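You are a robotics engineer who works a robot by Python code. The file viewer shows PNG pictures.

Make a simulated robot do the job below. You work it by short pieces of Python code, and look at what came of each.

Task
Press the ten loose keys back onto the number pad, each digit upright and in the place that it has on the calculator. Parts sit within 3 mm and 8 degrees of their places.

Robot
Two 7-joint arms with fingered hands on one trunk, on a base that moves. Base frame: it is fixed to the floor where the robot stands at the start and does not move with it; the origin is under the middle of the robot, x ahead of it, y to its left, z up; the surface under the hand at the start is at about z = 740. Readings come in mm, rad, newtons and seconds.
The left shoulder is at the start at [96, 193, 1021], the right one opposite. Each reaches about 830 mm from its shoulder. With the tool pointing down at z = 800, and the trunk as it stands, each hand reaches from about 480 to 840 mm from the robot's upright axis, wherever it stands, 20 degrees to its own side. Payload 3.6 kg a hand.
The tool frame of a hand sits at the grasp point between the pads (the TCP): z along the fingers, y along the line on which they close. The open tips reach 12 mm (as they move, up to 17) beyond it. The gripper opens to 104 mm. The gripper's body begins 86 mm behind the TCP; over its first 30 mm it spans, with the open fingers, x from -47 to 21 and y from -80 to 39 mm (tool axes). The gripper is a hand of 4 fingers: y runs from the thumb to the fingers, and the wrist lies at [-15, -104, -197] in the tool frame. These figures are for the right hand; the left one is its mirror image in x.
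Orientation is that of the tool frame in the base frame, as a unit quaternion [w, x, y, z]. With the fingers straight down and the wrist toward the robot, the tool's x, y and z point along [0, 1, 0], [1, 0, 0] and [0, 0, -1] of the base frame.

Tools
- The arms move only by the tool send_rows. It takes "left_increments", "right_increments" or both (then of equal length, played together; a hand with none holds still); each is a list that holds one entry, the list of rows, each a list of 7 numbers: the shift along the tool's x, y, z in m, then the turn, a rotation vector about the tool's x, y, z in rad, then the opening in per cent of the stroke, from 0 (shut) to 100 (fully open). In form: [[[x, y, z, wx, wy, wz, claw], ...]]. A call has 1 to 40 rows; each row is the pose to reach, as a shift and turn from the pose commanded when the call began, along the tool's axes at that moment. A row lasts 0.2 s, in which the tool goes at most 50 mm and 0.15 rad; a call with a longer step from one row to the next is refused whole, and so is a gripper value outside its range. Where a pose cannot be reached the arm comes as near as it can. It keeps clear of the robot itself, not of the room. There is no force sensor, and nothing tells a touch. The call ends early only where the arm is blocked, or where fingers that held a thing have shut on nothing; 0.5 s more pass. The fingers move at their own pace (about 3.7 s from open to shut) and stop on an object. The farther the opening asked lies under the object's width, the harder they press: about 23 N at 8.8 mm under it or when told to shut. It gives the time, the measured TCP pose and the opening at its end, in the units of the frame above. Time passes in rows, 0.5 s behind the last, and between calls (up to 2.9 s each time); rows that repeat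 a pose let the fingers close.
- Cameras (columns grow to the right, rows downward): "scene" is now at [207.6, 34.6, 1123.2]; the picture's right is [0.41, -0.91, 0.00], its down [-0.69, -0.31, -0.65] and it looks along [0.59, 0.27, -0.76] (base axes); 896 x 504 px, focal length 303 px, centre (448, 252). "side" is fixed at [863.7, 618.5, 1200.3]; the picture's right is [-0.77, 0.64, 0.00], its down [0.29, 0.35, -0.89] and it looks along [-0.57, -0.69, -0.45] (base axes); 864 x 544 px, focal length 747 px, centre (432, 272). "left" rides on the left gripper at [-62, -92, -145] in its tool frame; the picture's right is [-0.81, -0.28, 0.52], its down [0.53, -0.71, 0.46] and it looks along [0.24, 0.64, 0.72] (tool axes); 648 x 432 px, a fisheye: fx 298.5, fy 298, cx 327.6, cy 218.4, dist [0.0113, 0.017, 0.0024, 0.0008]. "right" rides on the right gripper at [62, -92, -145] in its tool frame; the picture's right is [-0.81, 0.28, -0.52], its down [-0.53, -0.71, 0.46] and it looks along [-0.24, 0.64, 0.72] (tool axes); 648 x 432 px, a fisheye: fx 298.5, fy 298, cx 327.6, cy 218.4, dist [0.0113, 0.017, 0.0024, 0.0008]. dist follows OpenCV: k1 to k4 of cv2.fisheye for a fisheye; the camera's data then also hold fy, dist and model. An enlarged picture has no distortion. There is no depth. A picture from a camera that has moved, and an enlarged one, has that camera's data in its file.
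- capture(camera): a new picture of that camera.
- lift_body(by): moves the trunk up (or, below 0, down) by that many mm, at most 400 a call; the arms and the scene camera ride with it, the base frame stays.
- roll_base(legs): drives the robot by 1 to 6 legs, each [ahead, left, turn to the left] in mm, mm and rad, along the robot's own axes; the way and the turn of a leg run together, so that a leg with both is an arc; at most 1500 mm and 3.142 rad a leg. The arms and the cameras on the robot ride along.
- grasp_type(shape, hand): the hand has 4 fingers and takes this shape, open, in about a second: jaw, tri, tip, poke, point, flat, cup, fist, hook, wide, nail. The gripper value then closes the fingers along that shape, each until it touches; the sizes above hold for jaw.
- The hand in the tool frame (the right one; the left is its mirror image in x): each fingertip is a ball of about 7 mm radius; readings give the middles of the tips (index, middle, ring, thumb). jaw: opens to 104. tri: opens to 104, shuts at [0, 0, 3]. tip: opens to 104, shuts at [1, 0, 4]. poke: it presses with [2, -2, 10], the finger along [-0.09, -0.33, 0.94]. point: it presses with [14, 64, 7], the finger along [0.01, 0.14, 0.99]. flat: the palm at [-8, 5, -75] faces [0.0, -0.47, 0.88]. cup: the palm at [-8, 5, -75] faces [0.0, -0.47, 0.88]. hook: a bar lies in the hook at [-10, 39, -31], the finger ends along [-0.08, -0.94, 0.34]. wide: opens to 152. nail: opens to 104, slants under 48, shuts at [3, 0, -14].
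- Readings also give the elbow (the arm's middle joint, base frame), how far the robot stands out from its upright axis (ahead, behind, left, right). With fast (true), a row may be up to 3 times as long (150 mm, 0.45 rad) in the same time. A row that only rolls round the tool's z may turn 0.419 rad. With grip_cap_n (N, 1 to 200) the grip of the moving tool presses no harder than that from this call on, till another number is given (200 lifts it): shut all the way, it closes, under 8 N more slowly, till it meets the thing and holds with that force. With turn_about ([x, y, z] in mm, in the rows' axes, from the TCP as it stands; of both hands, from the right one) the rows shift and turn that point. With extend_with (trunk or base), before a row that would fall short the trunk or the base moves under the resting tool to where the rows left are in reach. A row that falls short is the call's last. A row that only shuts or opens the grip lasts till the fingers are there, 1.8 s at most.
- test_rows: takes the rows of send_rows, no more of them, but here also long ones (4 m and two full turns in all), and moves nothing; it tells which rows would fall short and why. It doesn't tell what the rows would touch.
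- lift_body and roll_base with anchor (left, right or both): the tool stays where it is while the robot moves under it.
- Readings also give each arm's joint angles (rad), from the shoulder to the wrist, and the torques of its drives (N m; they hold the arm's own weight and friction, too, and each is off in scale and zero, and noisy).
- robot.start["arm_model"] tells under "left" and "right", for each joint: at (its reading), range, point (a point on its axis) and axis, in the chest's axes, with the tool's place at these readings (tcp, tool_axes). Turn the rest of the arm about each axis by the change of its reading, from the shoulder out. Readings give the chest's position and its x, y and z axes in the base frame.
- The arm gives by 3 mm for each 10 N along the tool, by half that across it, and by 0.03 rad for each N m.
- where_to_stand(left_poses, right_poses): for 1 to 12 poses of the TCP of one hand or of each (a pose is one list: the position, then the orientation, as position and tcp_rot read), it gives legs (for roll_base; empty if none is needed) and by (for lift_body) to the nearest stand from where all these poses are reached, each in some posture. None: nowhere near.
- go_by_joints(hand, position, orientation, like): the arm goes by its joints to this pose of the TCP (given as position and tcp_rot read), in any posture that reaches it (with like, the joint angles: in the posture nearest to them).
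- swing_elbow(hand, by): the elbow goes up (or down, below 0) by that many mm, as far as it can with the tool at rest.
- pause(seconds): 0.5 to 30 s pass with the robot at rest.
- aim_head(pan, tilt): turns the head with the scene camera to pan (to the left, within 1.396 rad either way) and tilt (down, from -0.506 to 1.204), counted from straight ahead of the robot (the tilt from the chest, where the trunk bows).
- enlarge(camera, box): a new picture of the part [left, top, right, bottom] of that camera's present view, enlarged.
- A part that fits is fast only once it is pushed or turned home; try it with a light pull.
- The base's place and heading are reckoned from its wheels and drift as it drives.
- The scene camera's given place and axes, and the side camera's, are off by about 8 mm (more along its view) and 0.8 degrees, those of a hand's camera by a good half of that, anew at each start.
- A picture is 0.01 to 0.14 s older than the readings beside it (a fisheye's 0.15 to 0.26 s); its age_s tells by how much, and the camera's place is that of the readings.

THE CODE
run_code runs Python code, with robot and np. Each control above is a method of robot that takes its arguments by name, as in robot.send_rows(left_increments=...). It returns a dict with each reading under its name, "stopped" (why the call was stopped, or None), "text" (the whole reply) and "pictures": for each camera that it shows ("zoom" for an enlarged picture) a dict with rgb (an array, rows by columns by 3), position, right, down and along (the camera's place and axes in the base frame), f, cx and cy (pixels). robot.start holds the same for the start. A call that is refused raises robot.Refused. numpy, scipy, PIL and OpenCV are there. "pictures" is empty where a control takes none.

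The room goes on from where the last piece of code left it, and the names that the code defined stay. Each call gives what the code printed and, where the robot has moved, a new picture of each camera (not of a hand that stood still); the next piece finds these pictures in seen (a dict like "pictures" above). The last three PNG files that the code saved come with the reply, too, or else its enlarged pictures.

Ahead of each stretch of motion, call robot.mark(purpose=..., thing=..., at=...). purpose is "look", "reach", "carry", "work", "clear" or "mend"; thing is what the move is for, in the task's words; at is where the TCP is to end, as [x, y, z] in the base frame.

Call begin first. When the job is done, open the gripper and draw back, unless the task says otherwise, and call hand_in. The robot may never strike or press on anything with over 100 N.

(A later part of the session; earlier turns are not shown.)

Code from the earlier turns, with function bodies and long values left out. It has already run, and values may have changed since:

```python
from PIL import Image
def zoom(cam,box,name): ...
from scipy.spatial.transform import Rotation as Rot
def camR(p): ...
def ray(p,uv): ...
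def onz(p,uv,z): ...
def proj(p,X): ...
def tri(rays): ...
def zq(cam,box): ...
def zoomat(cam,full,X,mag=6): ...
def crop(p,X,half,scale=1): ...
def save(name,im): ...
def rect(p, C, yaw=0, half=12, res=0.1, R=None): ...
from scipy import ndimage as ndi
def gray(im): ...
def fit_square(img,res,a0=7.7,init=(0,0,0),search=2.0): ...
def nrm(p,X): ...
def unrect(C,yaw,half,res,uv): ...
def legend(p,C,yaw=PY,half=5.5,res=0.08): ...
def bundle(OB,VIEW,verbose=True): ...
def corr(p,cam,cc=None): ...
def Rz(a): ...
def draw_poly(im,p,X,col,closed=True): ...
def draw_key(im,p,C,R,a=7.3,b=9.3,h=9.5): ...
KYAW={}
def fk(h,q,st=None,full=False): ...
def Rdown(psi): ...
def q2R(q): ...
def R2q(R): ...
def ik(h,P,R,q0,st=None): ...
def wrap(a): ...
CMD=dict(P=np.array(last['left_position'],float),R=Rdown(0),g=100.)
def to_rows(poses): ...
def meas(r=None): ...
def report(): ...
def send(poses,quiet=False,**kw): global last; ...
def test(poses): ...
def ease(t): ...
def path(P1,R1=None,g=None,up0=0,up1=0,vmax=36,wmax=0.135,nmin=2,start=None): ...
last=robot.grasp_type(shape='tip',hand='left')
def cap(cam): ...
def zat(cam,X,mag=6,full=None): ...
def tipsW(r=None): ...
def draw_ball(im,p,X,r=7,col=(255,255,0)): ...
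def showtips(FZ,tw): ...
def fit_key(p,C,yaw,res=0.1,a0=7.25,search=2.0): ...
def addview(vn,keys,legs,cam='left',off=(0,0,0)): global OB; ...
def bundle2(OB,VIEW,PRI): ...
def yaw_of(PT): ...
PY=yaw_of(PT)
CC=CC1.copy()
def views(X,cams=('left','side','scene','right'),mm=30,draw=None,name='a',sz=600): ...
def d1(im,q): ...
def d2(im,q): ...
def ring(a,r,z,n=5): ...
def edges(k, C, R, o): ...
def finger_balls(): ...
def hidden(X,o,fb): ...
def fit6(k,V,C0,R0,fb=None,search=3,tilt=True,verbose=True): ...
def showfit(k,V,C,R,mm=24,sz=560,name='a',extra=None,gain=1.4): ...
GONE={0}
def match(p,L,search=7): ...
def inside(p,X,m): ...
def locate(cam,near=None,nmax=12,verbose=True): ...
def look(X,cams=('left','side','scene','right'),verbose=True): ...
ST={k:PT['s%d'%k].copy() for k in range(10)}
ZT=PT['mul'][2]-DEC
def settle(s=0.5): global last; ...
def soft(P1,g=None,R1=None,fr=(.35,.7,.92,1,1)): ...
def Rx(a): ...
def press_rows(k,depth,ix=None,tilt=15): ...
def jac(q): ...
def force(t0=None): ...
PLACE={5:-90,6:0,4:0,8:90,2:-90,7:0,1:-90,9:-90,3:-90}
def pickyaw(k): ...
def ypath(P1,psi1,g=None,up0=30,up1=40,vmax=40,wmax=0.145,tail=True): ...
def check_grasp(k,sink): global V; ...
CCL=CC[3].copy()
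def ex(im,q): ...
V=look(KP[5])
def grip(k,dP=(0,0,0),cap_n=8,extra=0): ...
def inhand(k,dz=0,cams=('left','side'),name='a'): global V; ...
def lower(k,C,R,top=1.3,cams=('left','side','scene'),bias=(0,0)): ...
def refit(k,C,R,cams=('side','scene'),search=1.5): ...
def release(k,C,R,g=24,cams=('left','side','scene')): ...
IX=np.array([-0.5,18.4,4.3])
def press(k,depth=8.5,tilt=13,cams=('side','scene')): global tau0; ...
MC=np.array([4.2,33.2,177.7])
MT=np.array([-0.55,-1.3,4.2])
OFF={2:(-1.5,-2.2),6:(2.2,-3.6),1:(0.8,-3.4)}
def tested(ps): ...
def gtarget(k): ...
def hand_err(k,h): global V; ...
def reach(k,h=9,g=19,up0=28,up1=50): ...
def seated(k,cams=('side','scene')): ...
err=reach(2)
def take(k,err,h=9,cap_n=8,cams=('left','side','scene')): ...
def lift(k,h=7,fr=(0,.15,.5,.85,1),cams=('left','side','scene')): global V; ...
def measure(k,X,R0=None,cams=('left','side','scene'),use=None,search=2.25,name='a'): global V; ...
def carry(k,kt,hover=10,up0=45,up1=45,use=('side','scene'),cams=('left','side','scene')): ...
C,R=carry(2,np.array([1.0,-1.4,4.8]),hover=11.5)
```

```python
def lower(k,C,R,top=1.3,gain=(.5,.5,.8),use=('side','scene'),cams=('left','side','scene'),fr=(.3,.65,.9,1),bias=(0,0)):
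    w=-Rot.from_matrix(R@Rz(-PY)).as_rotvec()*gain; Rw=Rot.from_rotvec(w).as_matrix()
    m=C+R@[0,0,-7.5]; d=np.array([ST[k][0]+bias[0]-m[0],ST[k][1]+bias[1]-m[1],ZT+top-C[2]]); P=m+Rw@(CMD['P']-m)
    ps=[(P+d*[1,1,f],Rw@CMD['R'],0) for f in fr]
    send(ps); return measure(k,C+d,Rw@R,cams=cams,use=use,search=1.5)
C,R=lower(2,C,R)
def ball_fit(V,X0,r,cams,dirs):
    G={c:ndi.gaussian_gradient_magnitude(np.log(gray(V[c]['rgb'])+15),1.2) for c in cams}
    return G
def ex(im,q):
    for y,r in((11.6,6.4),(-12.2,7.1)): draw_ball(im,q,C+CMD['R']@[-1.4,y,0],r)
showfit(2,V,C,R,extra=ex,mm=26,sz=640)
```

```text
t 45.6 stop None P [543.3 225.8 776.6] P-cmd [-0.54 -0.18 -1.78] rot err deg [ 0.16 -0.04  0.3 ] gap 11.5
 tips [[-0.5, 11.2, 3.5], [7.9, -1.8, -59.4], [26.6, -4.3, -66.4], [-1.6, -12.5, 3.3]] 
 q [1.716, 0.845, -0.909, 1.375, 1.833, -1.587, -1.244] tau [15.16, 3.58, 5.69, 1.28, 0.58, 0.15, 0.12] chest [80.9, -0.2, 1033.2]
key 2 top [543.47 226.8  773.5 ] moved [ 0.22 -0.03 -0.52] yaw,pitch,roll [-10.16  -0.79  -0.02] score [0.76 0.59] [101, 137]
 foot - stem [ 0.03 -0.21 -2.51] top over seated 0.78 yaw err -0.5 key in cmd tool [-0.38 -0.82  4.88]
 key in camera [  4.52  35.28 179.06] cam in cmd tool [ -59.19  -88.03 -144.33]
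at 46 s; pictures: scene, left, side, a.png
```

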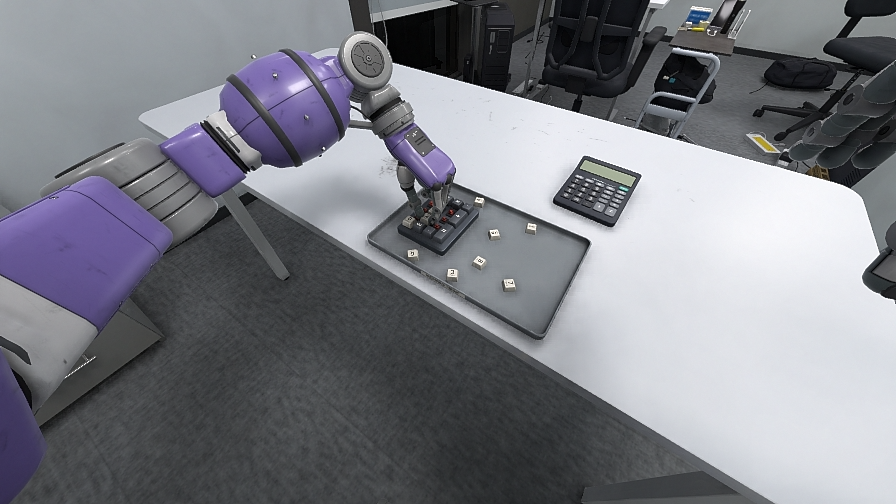

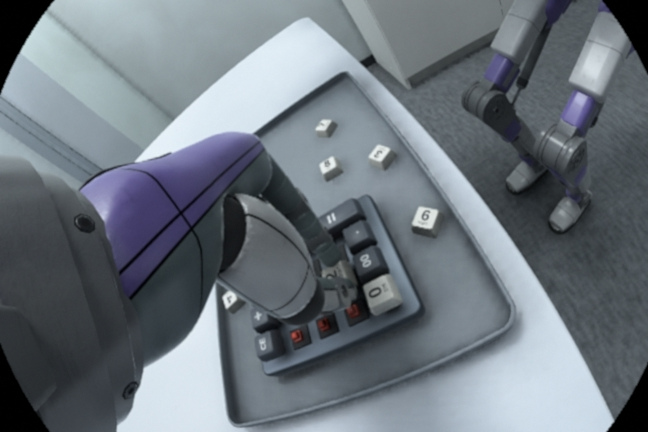

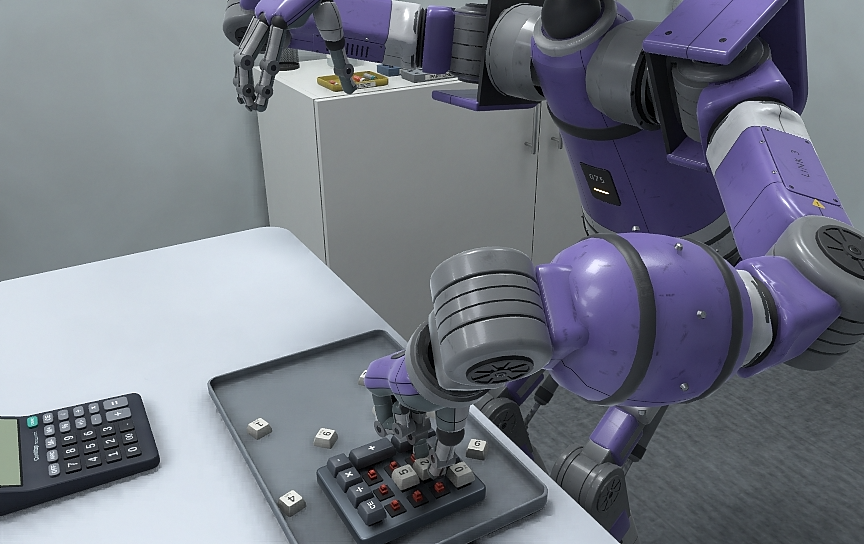

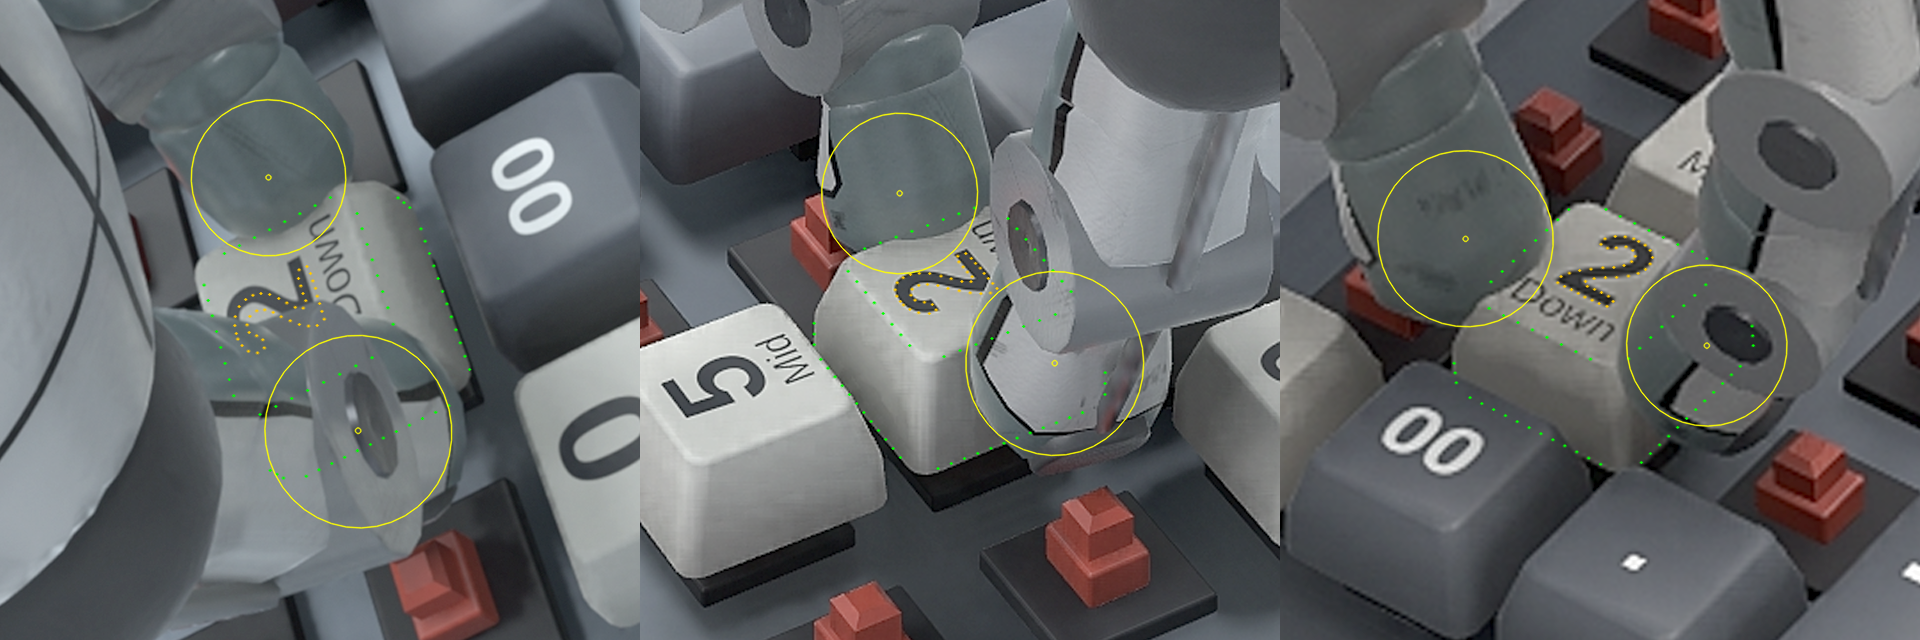

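```python
def finish(k,C,R,ix=None,cams=('left','side','scene'),pcams=('side','scene'),tilt=13):
    global IX
    C,R=release(k,C,R,22,cams=cams)
    ok=np.linalg.norm((C-ST[k])[:2])<0.9 and C[2]-ZT<1.6
    if not ok: print('NOT resting on the stem'); return C,R
    q=V['left']; d=camR(q)@MC; M=q['position']+d*(CMD['P'][2]-MT[2]-q['position'][2])/d[2]
    IX=CMD['R'].T@(M-CMD['P'])+[0,18.6,0] if ix is None else np.array(ix); IX[2]=4.3; print('IX',IX)
    Image.open('a.png').save('b.png')
    return press(k,cams=pcams,tilt=tilt)
C,R=finish(2,C,R)
```

```text
t 47.3 stop None P [545.1 224.5 778.3] P-cmd [ 1.26 -1.48 -0.08] rot err deg [0.05 0.09 0.19] gap 24.7
 tips [[-1.0, 17.6, 3.7], [7.9, -1.7, -56.8], [25.9, -5.2, -63.9], [-1.3, -19.7, 1.9]] 
 q [1.717, 0.843, -0.909, 1.37, 1.833, -1.588, -1.246] tau [15.65, 4.07, 5.65, 1.14, 0.61, 0.12, 0.14] chest [81.0, -0.2, 1033.1]
key 2 top [543.4  227.17 773.85] moved [-0.18  0.19 -0.07] yaw,pitch,roll [-8.78 -0.97  0.06] score [0.62 0.79 0.62] [142, 126, 198]
 foot - stem [-0.01  0.17 -2.17] top over seated 1.13 yaw err 0.9 key in cmd tool [-0.51 -1.18  4.53]
 key in camera [  4.55  34.24 178.04] cam in cmd tool [ -58.56  -88.48 -143.45]
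IX [-0.63 18.4   4.3 ]
t 49.4 stop None P [545.5 242.  785.3] P-cmd [-1.2  -1.79  5.7 ] rot err deg [-0.54 -0.11 -0.09] gap 23.1
 tips [[-0.4, 16.0, 3.1], [9.0, -4.4, -46.7], [25.0, -7.1, -55.2], [0.2, -18.8, 3.4]] 
 q [1.794, 0.834, -0.974, 1.438, 1.672, -1.649, -1.157] tau [10.47, 4.21, 3.04, -0.38, -0.99, 0.28, -0.1] chest [80.4, -1.2, 1032.4]
force [  3.26   1.22 -12.33]
key 2 top [542.93 227.27 770.42] moved [-0.64  0.29 -0.3 ] yaw,pitch,roll [-9.47 -1.69 -1.06] score [0.6  0.37] [132, 108]
 foot - stem [-0.39  0.07 -5.59] top over seated -2.3 yaw err 0.2 key in cmd tool [-1.28 18.44  5.43]
at 49 s; pictures: scene, left, side, b.png, a.png
```

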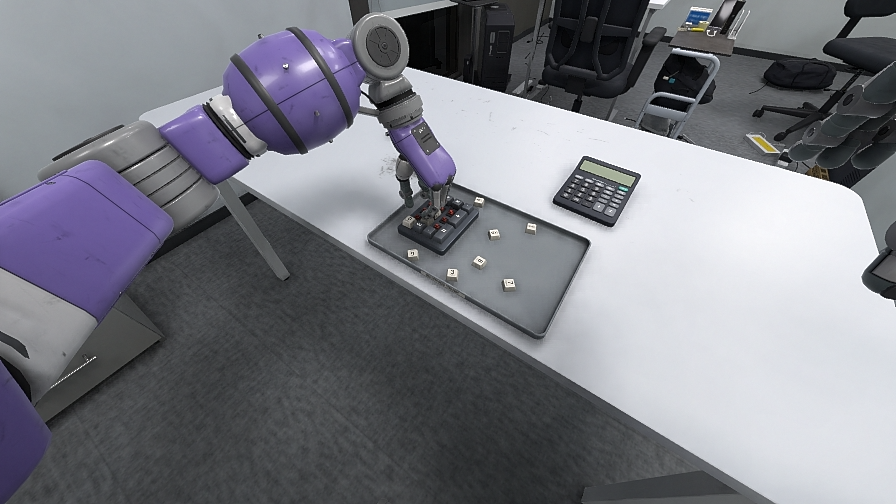

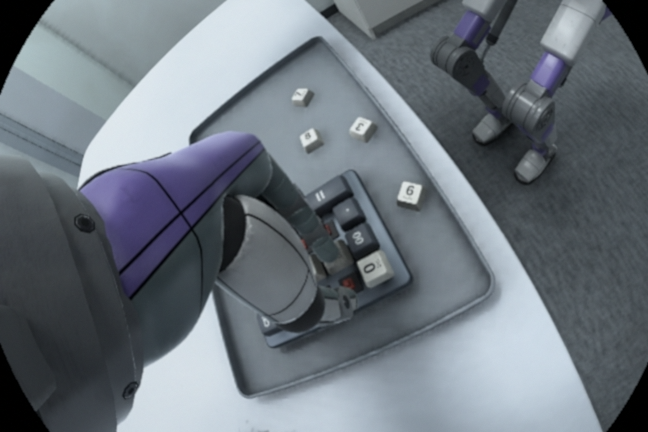

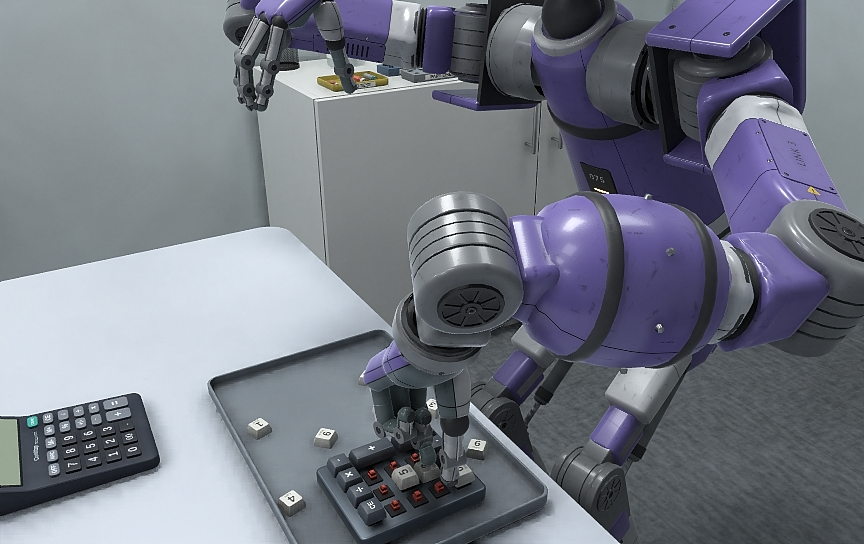

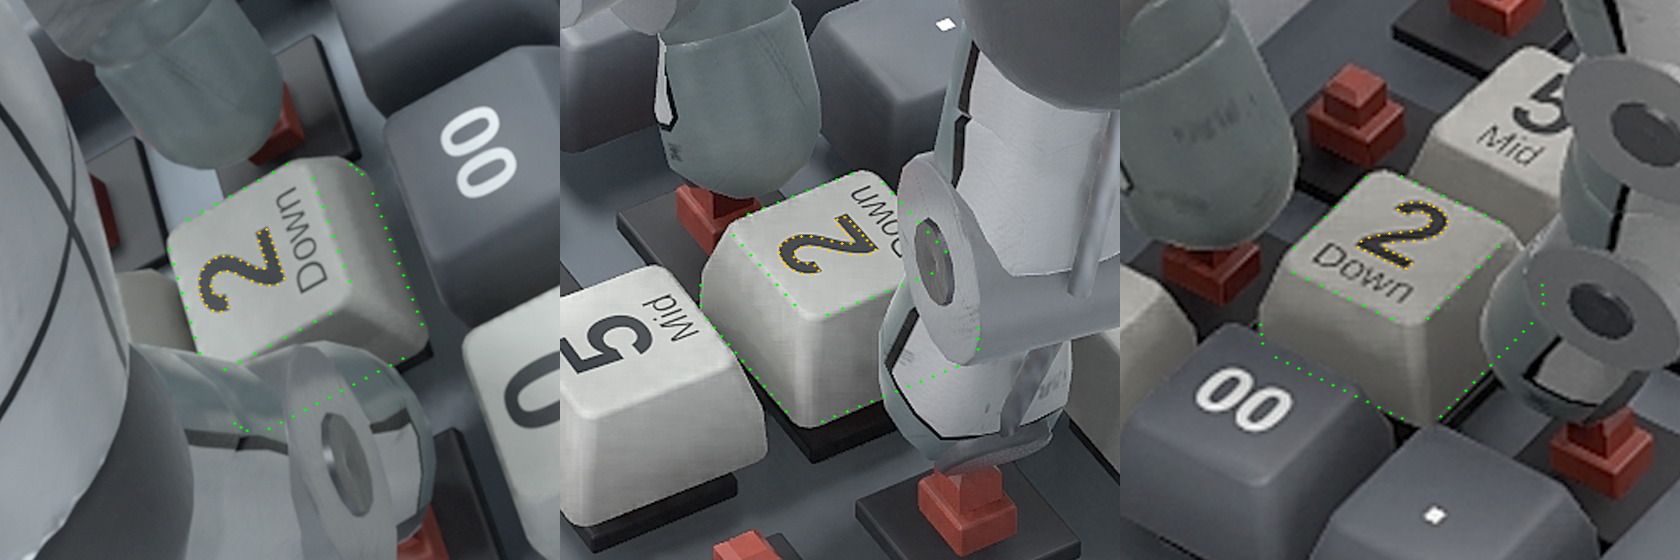

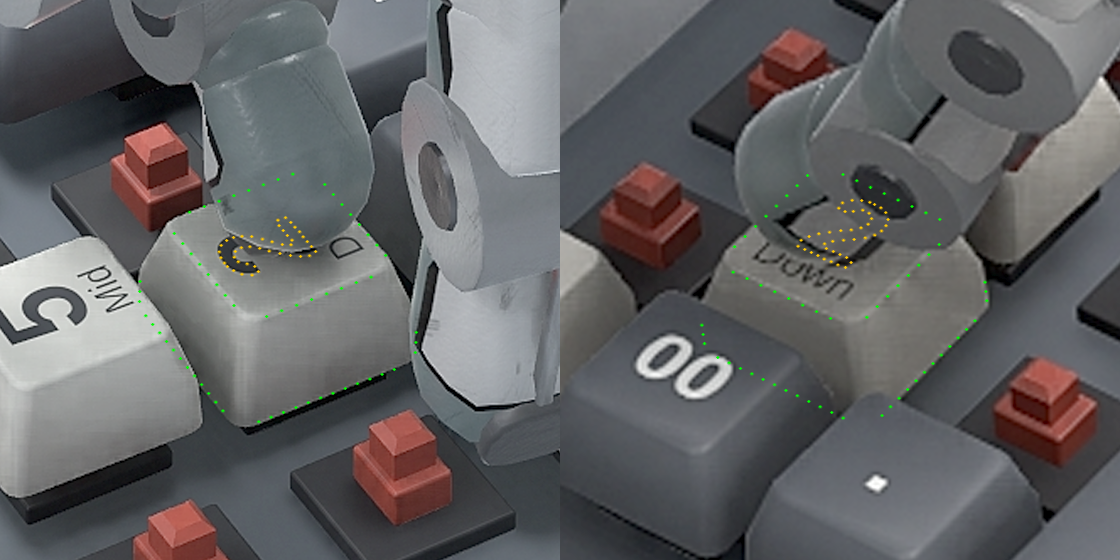

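```python
OFF[6]=(2.0,-2.5)
err=reach(6,g=16.5,h=10,up0=10,up1=45)
```

```text
rows 13 yaw -146.60105194059662
t 52.2 stop None P [478.5 219.1 768.3] P-cmd [-0.7   0.61  1.15] rot err deg [ 0.25 -0.26  0.04] gap 17.8
 tips [[-0.5, 14.7, 4.1], [9.0, -4.4, -46.7], [25.0, -7.1, -55.2], [-0.2, -16.1, 3.7]] 
 q [1.887, 0.82, -1.239, 1.464, 1.955, -1.85, -1.848] tau [15.26, 3.08, 6.17, 0.79, 0.54, -0.18, 0.22] chest [79.3, 0.1, 1032.9]
  left ['00', 'eq', 'plus', 8, 9, 1] err mm med/max 0.04 0.06 [-0.2  -2.06  1.13] [ 0.18  0.22 -0.01]
hand off by [-2.69 -0.8   0.  ] tool [-0.81  2.69  0.  ] by depth [-2.39 -0.13  1.04] fk-cmd [-1.33  0.04  1.38]
at 52 s; pictures: scene, left, side, a.png
```

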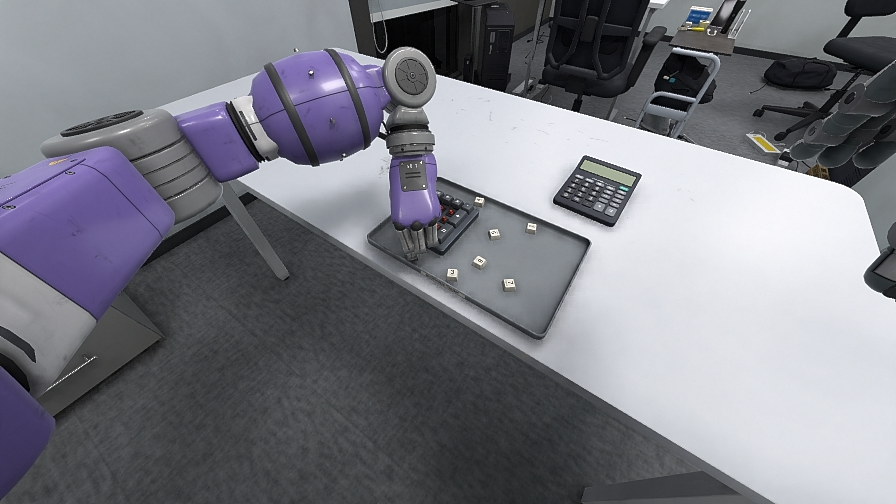

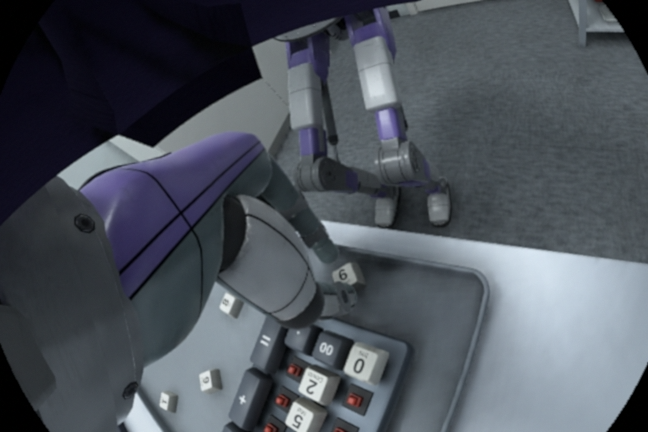

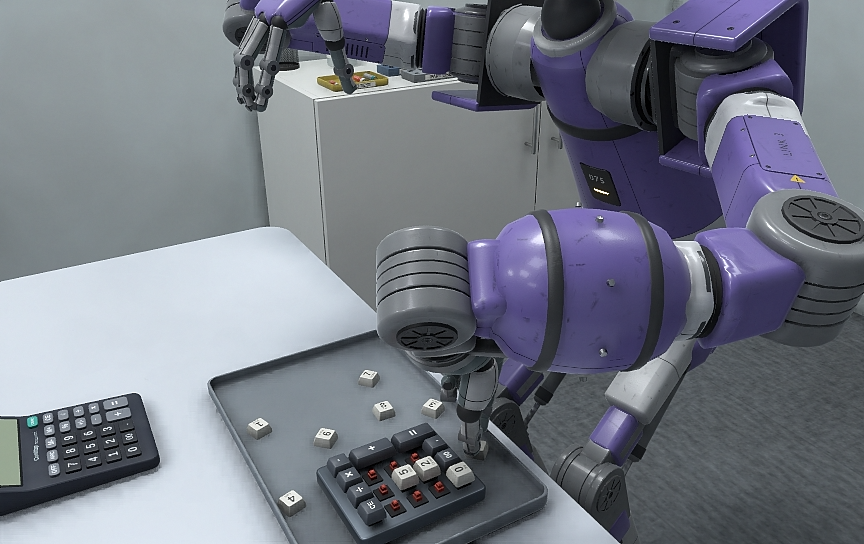

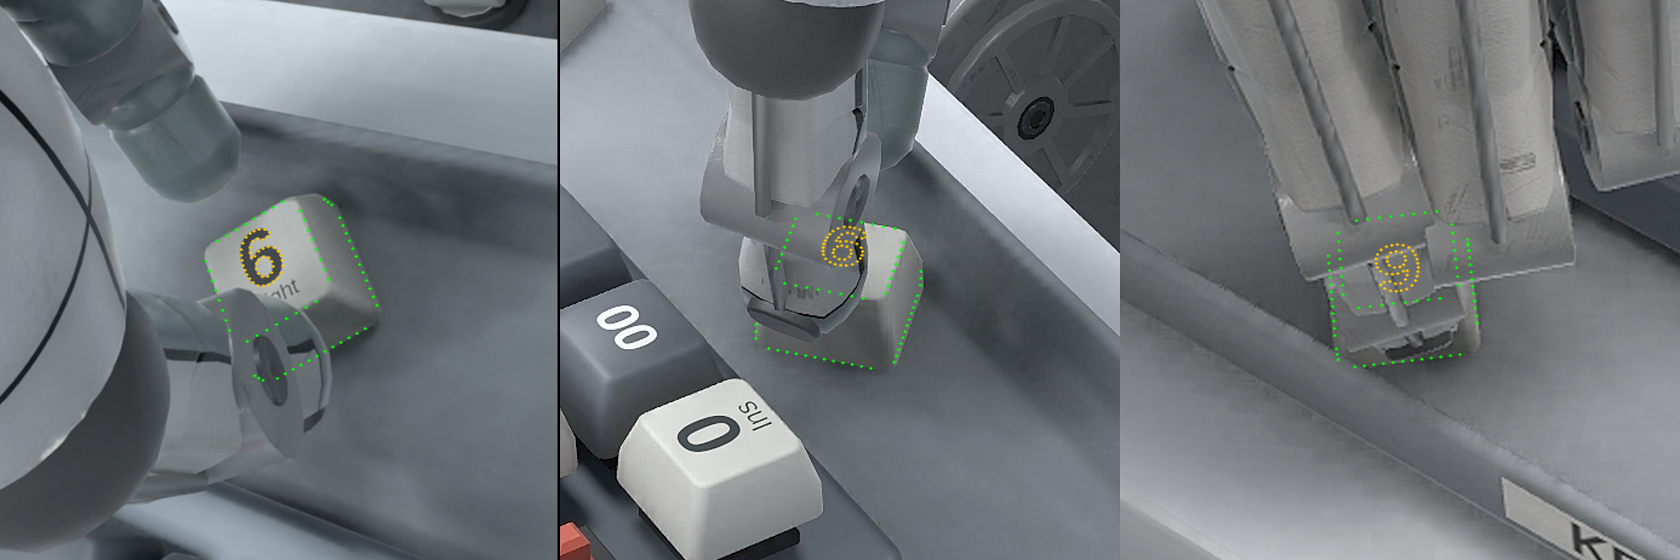

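```python
e=np.array([-2.39,-0.13,0])-0.9*CMD['R'][:,1]
C,R=take(6,e,h=11.1,cams=('left','side'))
```

```text
t 54.2 stop None P [481.4 219.7 756. ] P-cmd [ 0.56  1.58 -0.05] rot err deg [ 0.25 -0.26  0.14] gap 13.4
 tips [[-0.4, 11.4, 3.3], [9.4, -2.8, -51.5], [24.9, -7.8, -61.1], [0.2, -13.1, 3.2]] 
 q [1.869, 0.81, -1.243, 1.449, 1.937, -1.838, -1.868] tau [15.16, 2.92, 5.84, 0.55, 0.41, -0.28, 0.19] chest [79.3, 0.0, 1032.9]
key 6 top [478.01 221.06 752.77] moved [ 1.22  1.1  -0.18] yaw,pitch,roll [-146.75    0.79   -2.65] score [0.59 0.49] [128, 64]
 key in camera [  6.14  32.04 177.65] cam in cmd tool [ -58.82  -86.98 -144.79] key in cmd tool [-4.    0.74  3.28]
at 54 s; pictures: scene, left, side, a.png
```

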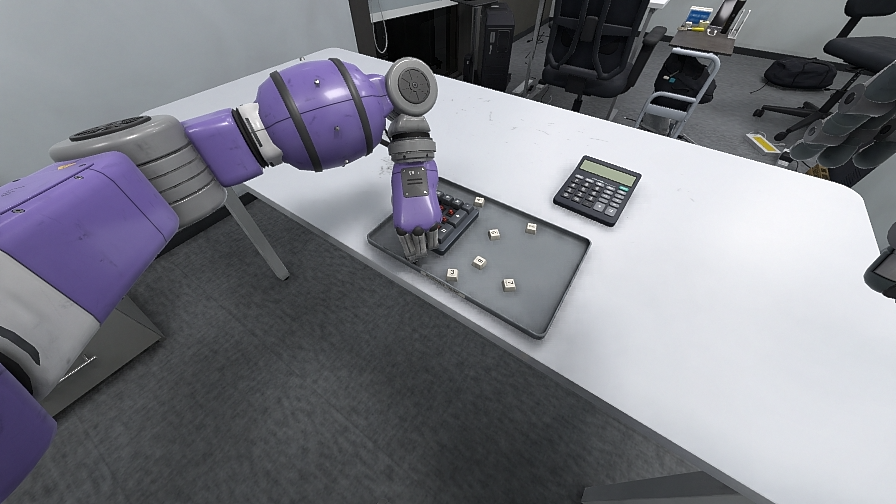

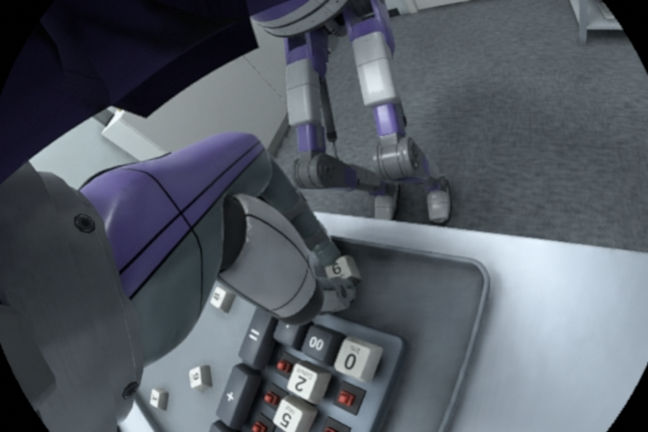

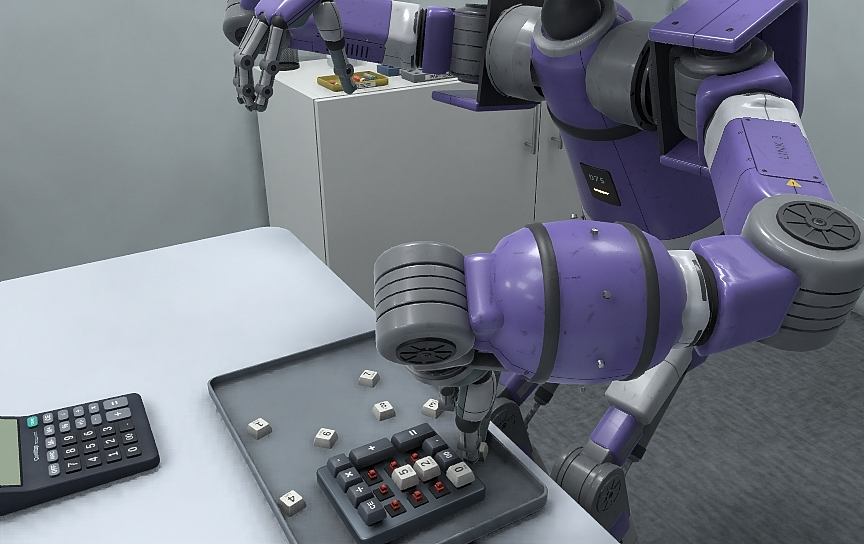

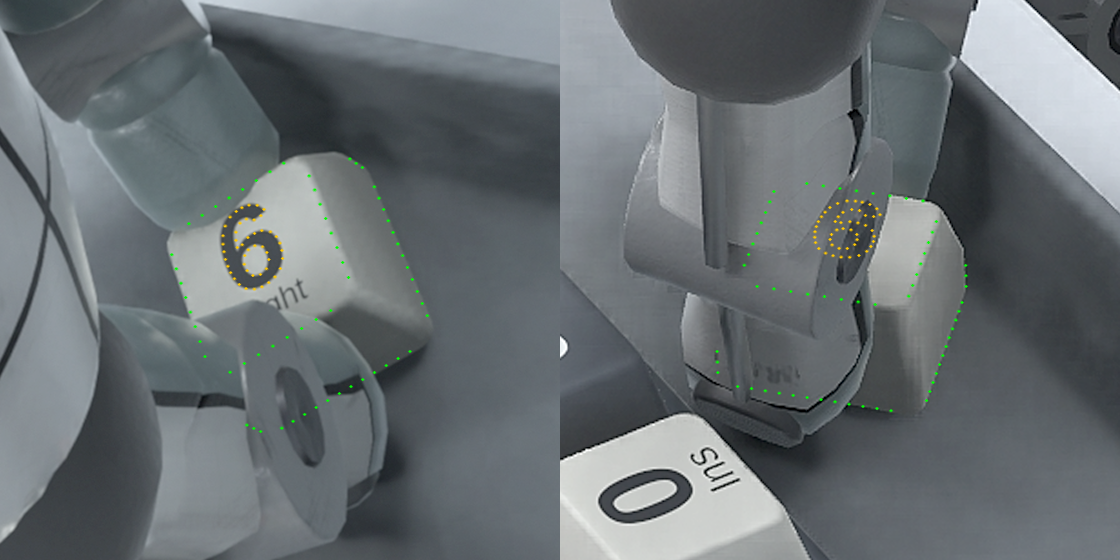

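```python
def lift(k,h=7,fr=(0,.15,.5,.85,1),cams=('left','side','scene'),use=None):
    global V
    robot.mark(purpose='carry',thing='key %d'%k,at=[float(v) for v in ST[k]+[0,0,6]])
    send(soft(CMD['P']+[0,0,h],fr=fr))
    X=C+[0,0,h-.4]; V=look(X,cams,verbose=False); W={c:V[c] for c in (use or cams)}
    C2,R2=fit6(k,W,X,Rz(KYAW[k]),finger_balls(),search=1.5); showfit(k,V,C2,R2); print('key in cmd tool',CMD['R'].T@(C2-CMD['P']))
    return C2,R2
C,R=lift(6,cams=('left','side'))
```

```text
t 55.4 stop None P [480.4 217.6 762. ] P-cmd [-0.44 -0.52 -1.05] rot err deg [ 0.25 -0.26  0.14] gap 13.3
 tips [[-0.4, 12.8, 3.9], [8.7, -1.5, -58.6], [24.9, -4.8, -65.9], [0.2, -13.1, 3.2]] 
 q [1.876, 0.813, -1.236, 1.454, 1.943, -1.847, -1.857] tau [15.9, 2.83, 6.02, 0.81, 0.56, -0.35, 0.2] chest [79.3, 0.1, 1032.9]
key 6 top [478.47 223.15 759.62] moved [0.46 2.09 0.25] yaw,pitch,roll [-147.57    1.75    1.74] score [0.56 0.43] [175, 106]
key in cmd tool [-5.5  -0.79  3.43]
at 55 s; pictures: scene, left, side, a.png
```

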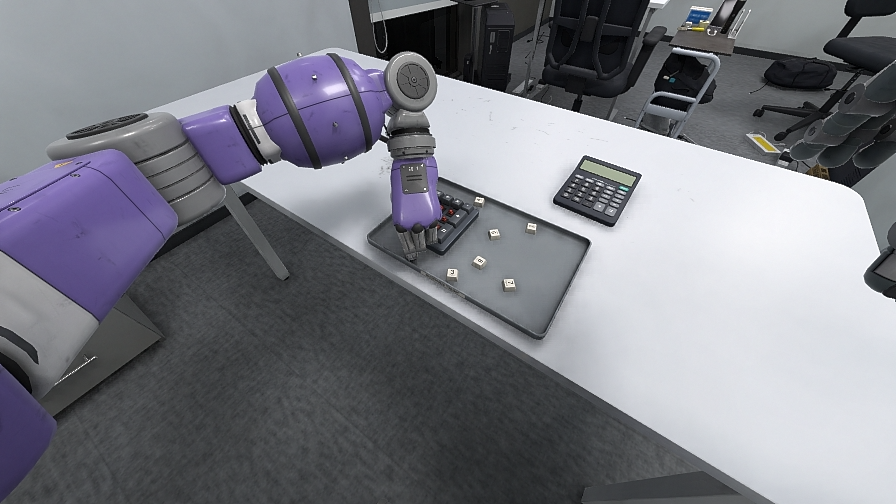

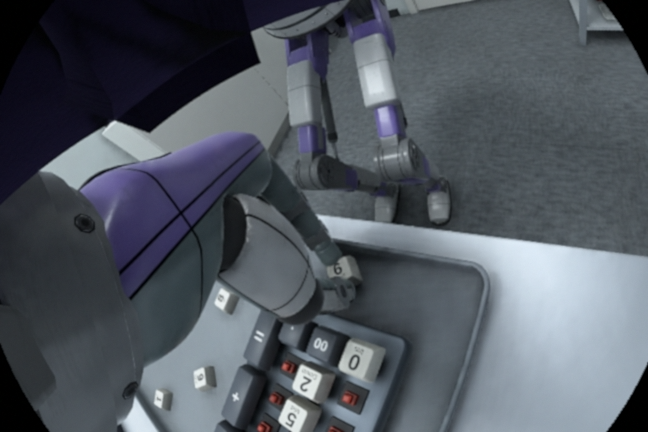

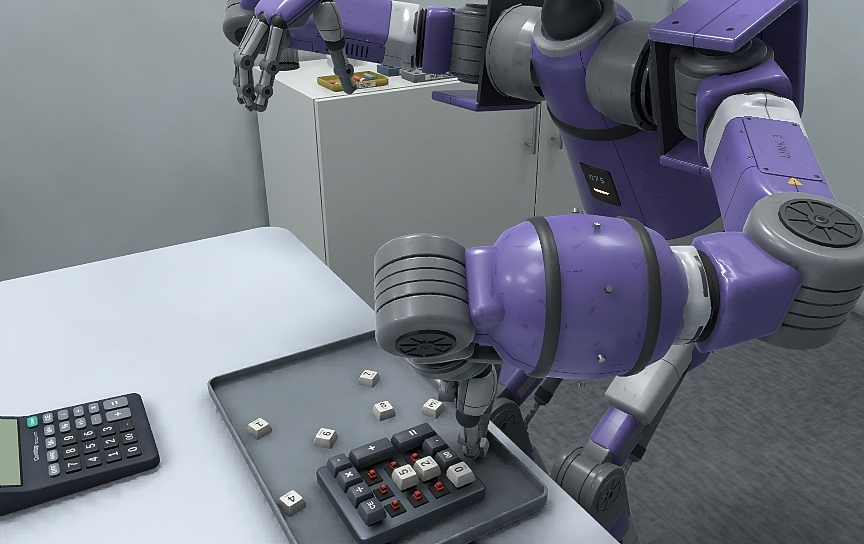

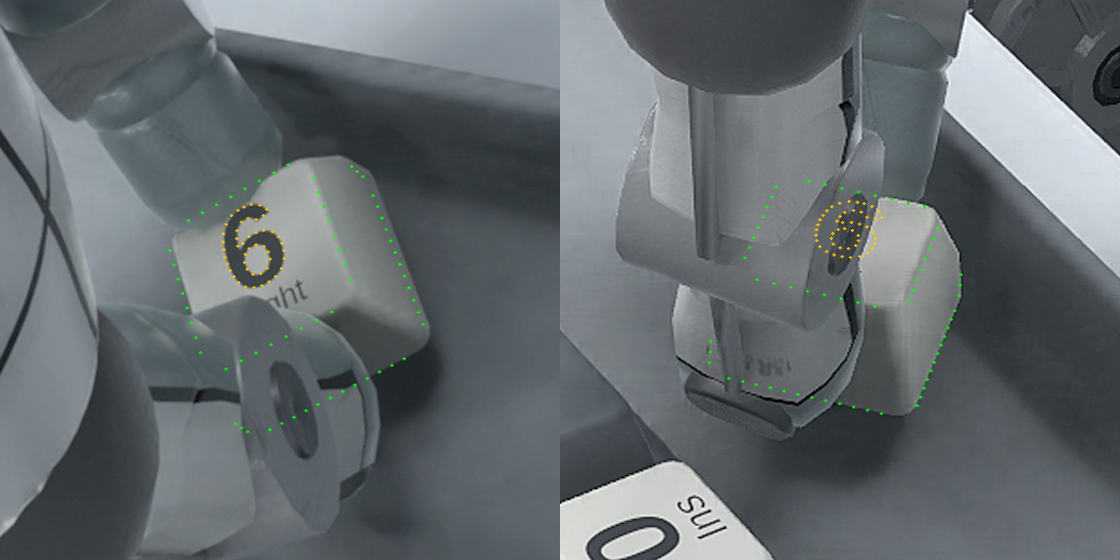

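```python
C,R=carry(6,np.array([-1.5,-0.8,4.3]),hover=11.5,up0=50,up1=30)
```

```text
rows 22 kt [-1.5 -0.8  4.3]
t 59.9 stop None P [561.8 203.8 788.9] P-cmd [-0.07 -0.18  0.38] rot err deg [-0.07  0.09 -0.17] gap 13.3
 tips [[-0.7, 11.8, 2.9], [8.7, -1.6, -58.7], [25.1, -3.7, -66.2], [-1.4, -13.1, 2.9]] 
 q [1.871, 1.054, -1.265, 2.019, 0.96, -1.189, 0.836] tau [12.73, 2.99, 6.92, 0.05, -0.46, 0.49, 0.13] chest [79.4, 0.1, 1032.5]
fk-cmd [-1.63 -0.42  0.19]
key 6 top [560.3  201.41 784.18] moved [-0.53 -1.23 -0.04] yaw,pitch,roll [-9.27  0.78 -0.9 ] score [0.35 0.66] [146, 119]
 foot - stem [-0.68 -1.36  8.17] top over seated 11.46 yaw err 0.4 key in cmd tool [-2.8  -1.11  4.34]
 key in camera [  7.57  31.74 177.62] cam in cmd tool [ -56.53  -89.03 -143.98]
at 60 s; pictures: scene, left, side, a.png
```

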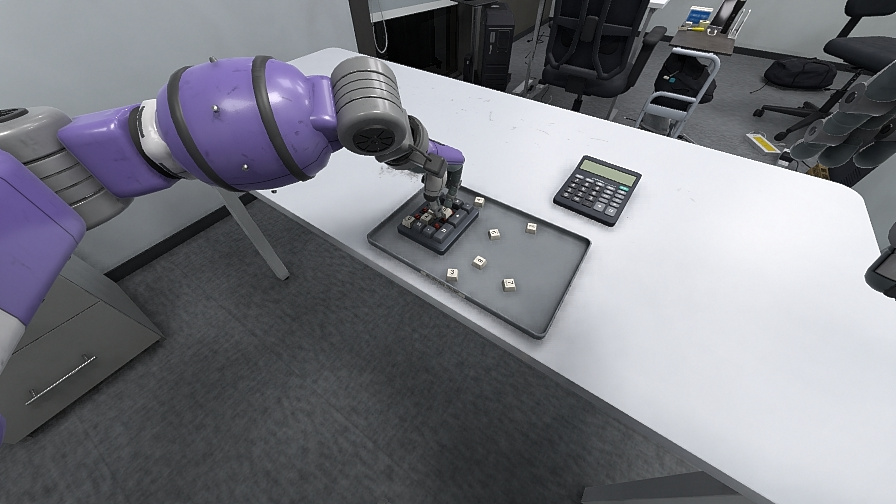

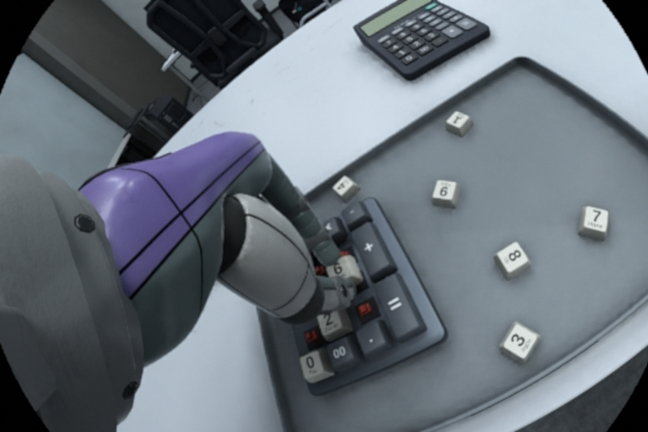

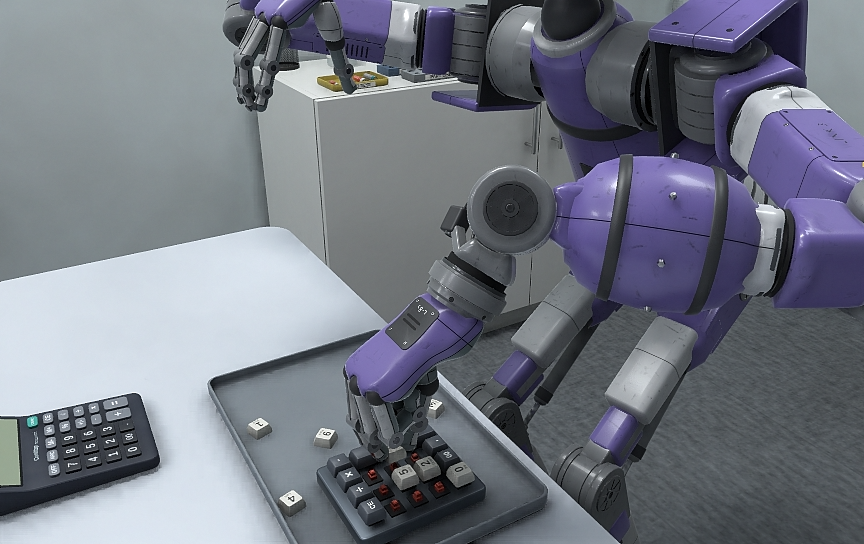

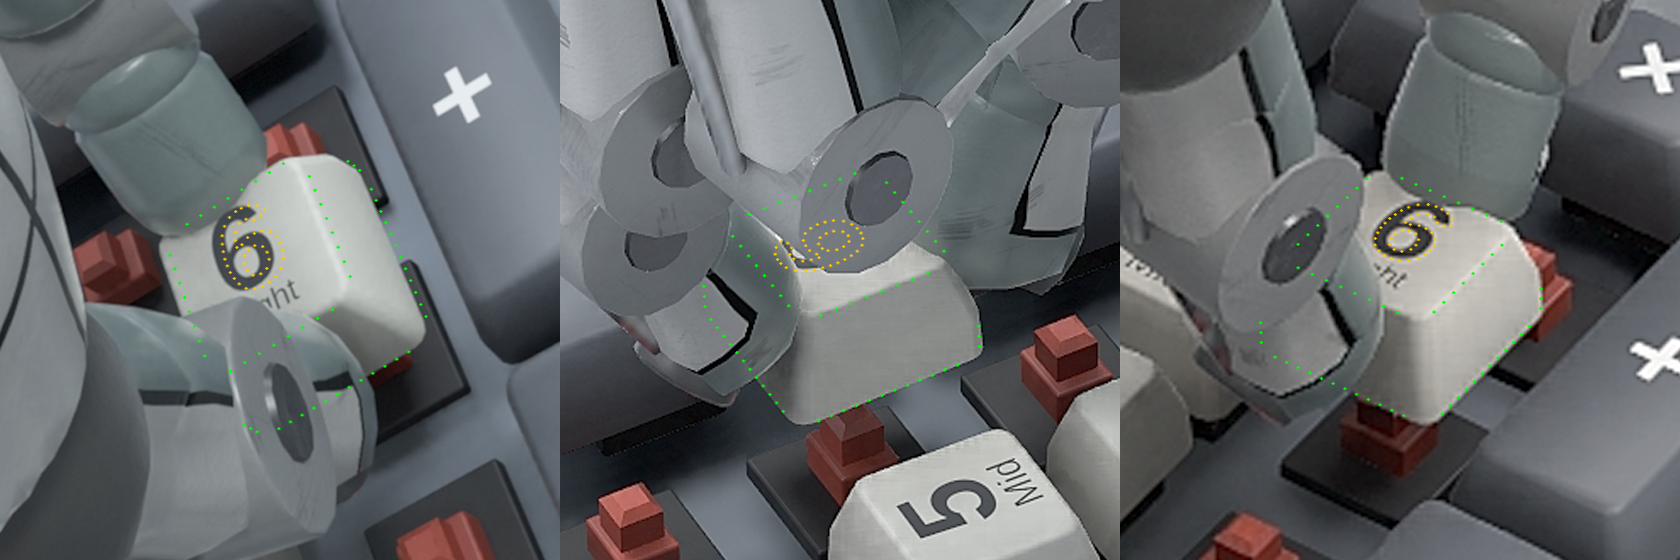

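```python
C,R=lower(6,C,R,top=1.6,gain=(0,0,0))
```

```text
t 61.0 stop None P [562.4 205.2 777.8] P-cmd [-0.12 -0.11 -0.86] rot err deg [-0.07  0.09 -0.17] gap 13.3
 tips [[-0.7, 11.8, 2.9], [8.7, -1.6, -58.7], [25.1, -3.7, -66.2], [-1.4, -13.1, 2.9]] 
 q [1.848, 1.056, -1.271, 2.012, 0.941, -1.166, 0.838] tau [13.22, 3.36, 6.86, 0.46, -0.42, 0.46, 0.19] chest [79.4, 0.1, 1032.5]
key 6 top [560.41 203.17 773.69] moved [-0.54  0.43 -0.63] yaw,pitch,roll [-10.15  -2.17  -1.75] score [0.17 0.68] [157, 108]
 foot - stem [-0.11  0.18 -2.32] top over seated 0.97 yaw err -0.5 key in cmd tool [-2.46 -1.72  4.97]
 key in camera [  7.78  32.56 178.35] cam in cmd tool [ -56.5   -89.54 -144.36]
at 61 s; pictures: scene, left, side, a.png
```

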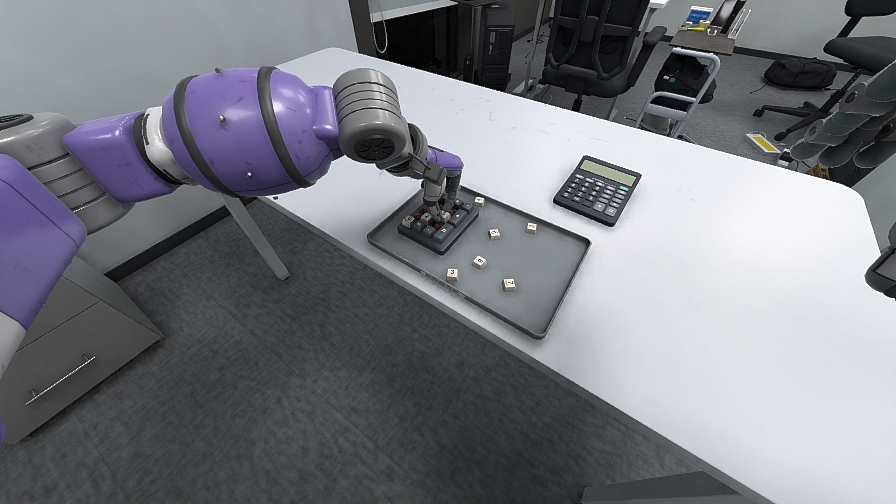

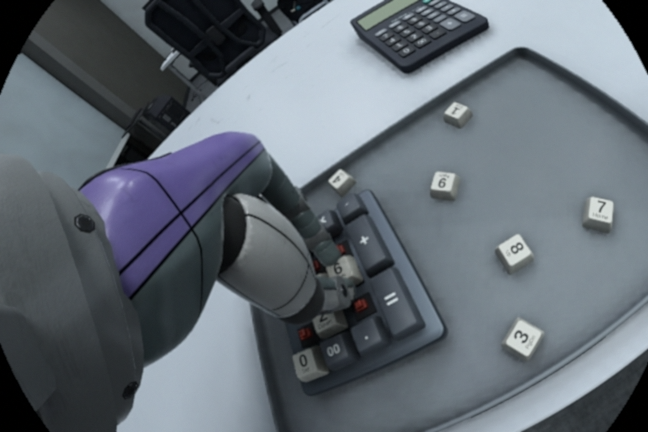

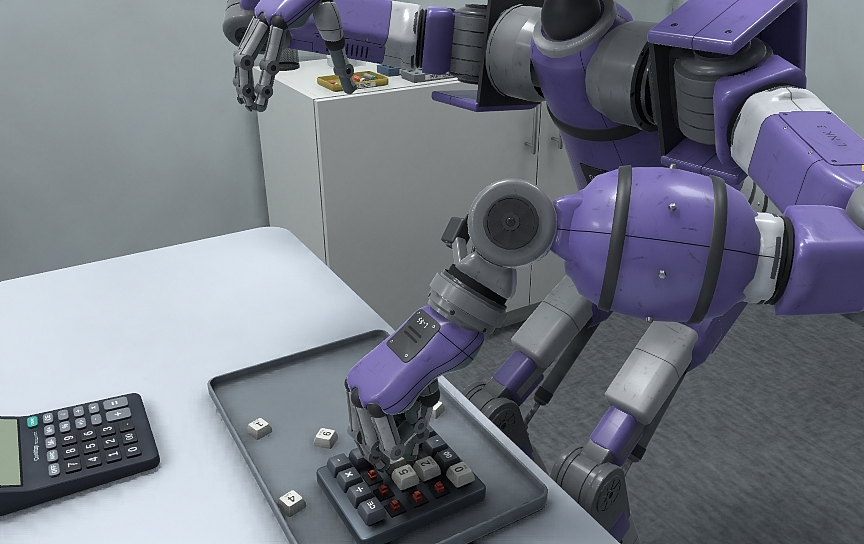

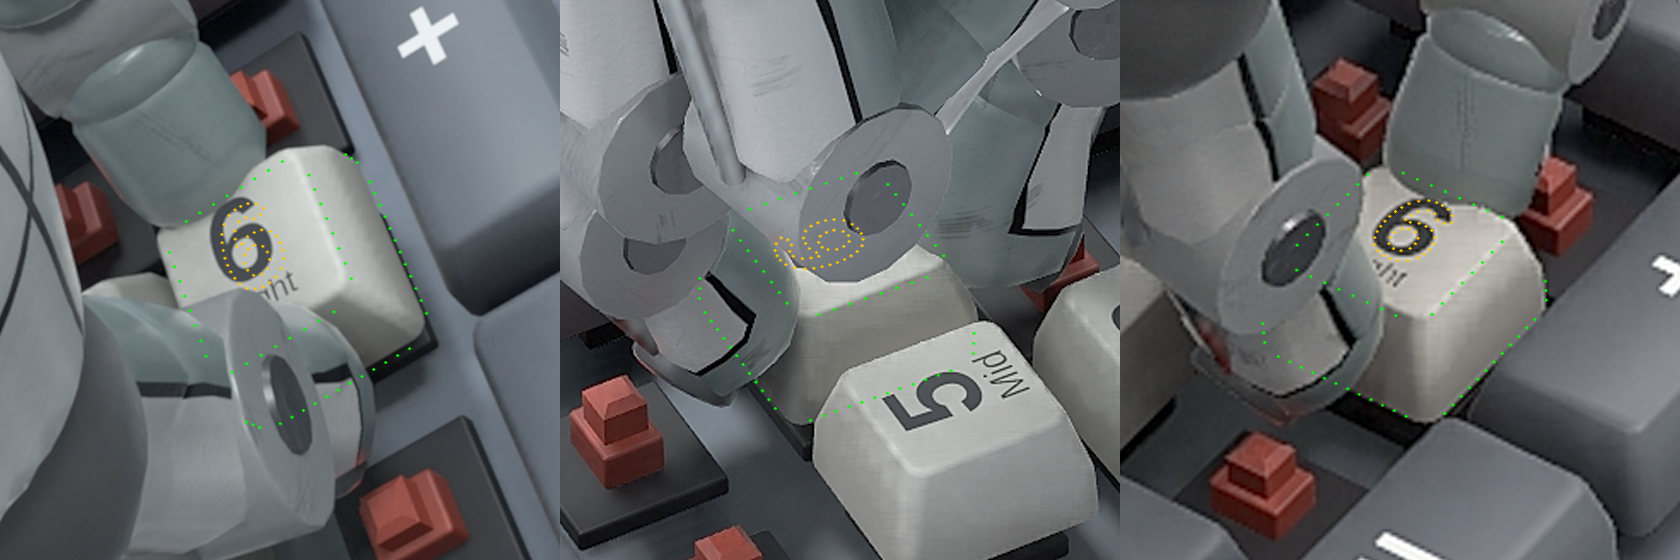

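```python
C,R=finish(6,C,R,cams=('left','scene'),pcams=('left','scene'))
```

```text
t 62.5 stop None P [562.  205.6 779.3] P-cmd [-0.52  0.29  0.64] rot err deg [-0.07  0.09 -0.17] gap 22.3
 tips [[-1.3, 17.3, 3.5], [9.4, -1.3, -58.5], [25.1, -3.7, -66.2], [0.1, -18.6, 3.6]] 
 q [1.85, 1.056, -1.271, 2.012, 0.941, -1.168, 0.836] tau [12.67, 3.13, 6.67, 0.49, -0.38, 0.31, 0.18] chest [79.4, 0.1, 1032.6]
key 6 top [560.33 203.   773.95] moved [-0.5   0.36  0.03] yaw,pitch,roll [-6.95 -0.41 -2.64] score [0.69 0.75] [179, 188]
 foot - stem [-0.49 -0.08 -2.06] top over seated 1.23 yaw err 2.7 key in cmd tool [-2.65 -1.77  4.71]
 key in camera [  7.58  32.24 177.37] cam in cmd tool [ -56.55  -89.38 -143.53]
IX [ 0.91 17.64  4.3 ]
t 64.2 stop None P [546.5 203.5 786. ] P-cmd [ 1.81 -0.97  6.32] rot err deg [-0.28 -0.84 -0.05] gap 24.3
 tips [[0.1, 16.2, 3.1], [9.8, -4.5, -48.5], [24.8, -7.3, -55.3], [0.1, -18.6, 3.6]] 
 q [1.944, 0.979, -1.292, 1.906, 1.157, -1.347, 0.749] tau [7.52, 1.89, 2.75, 0.73, 0.69, -0.32, 0.17] chest [78.9, 0.0, 1032.9]
force [ -1.8   -2.21 -10.41]
key 6 top [562.03 204.91 769.76] moved [ 1.19  2.27 -0.96] yaw,pitch,roll [ -2.46   1.81 -12.89] score [0.27 0.32] [85, 99]
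 foot - stem [ 0.81  0.17 -6.02] top over seated -2.96 yaw err 7.2 key in cmd tool [ 3.34 18.81  5.84]
 key in camera [  1.17  24.46 196.79] cam in cmd tool [ -56.63  -90.64 -148.27]
at 64 s; pictures: scene, left, side, b.png, a.png
```

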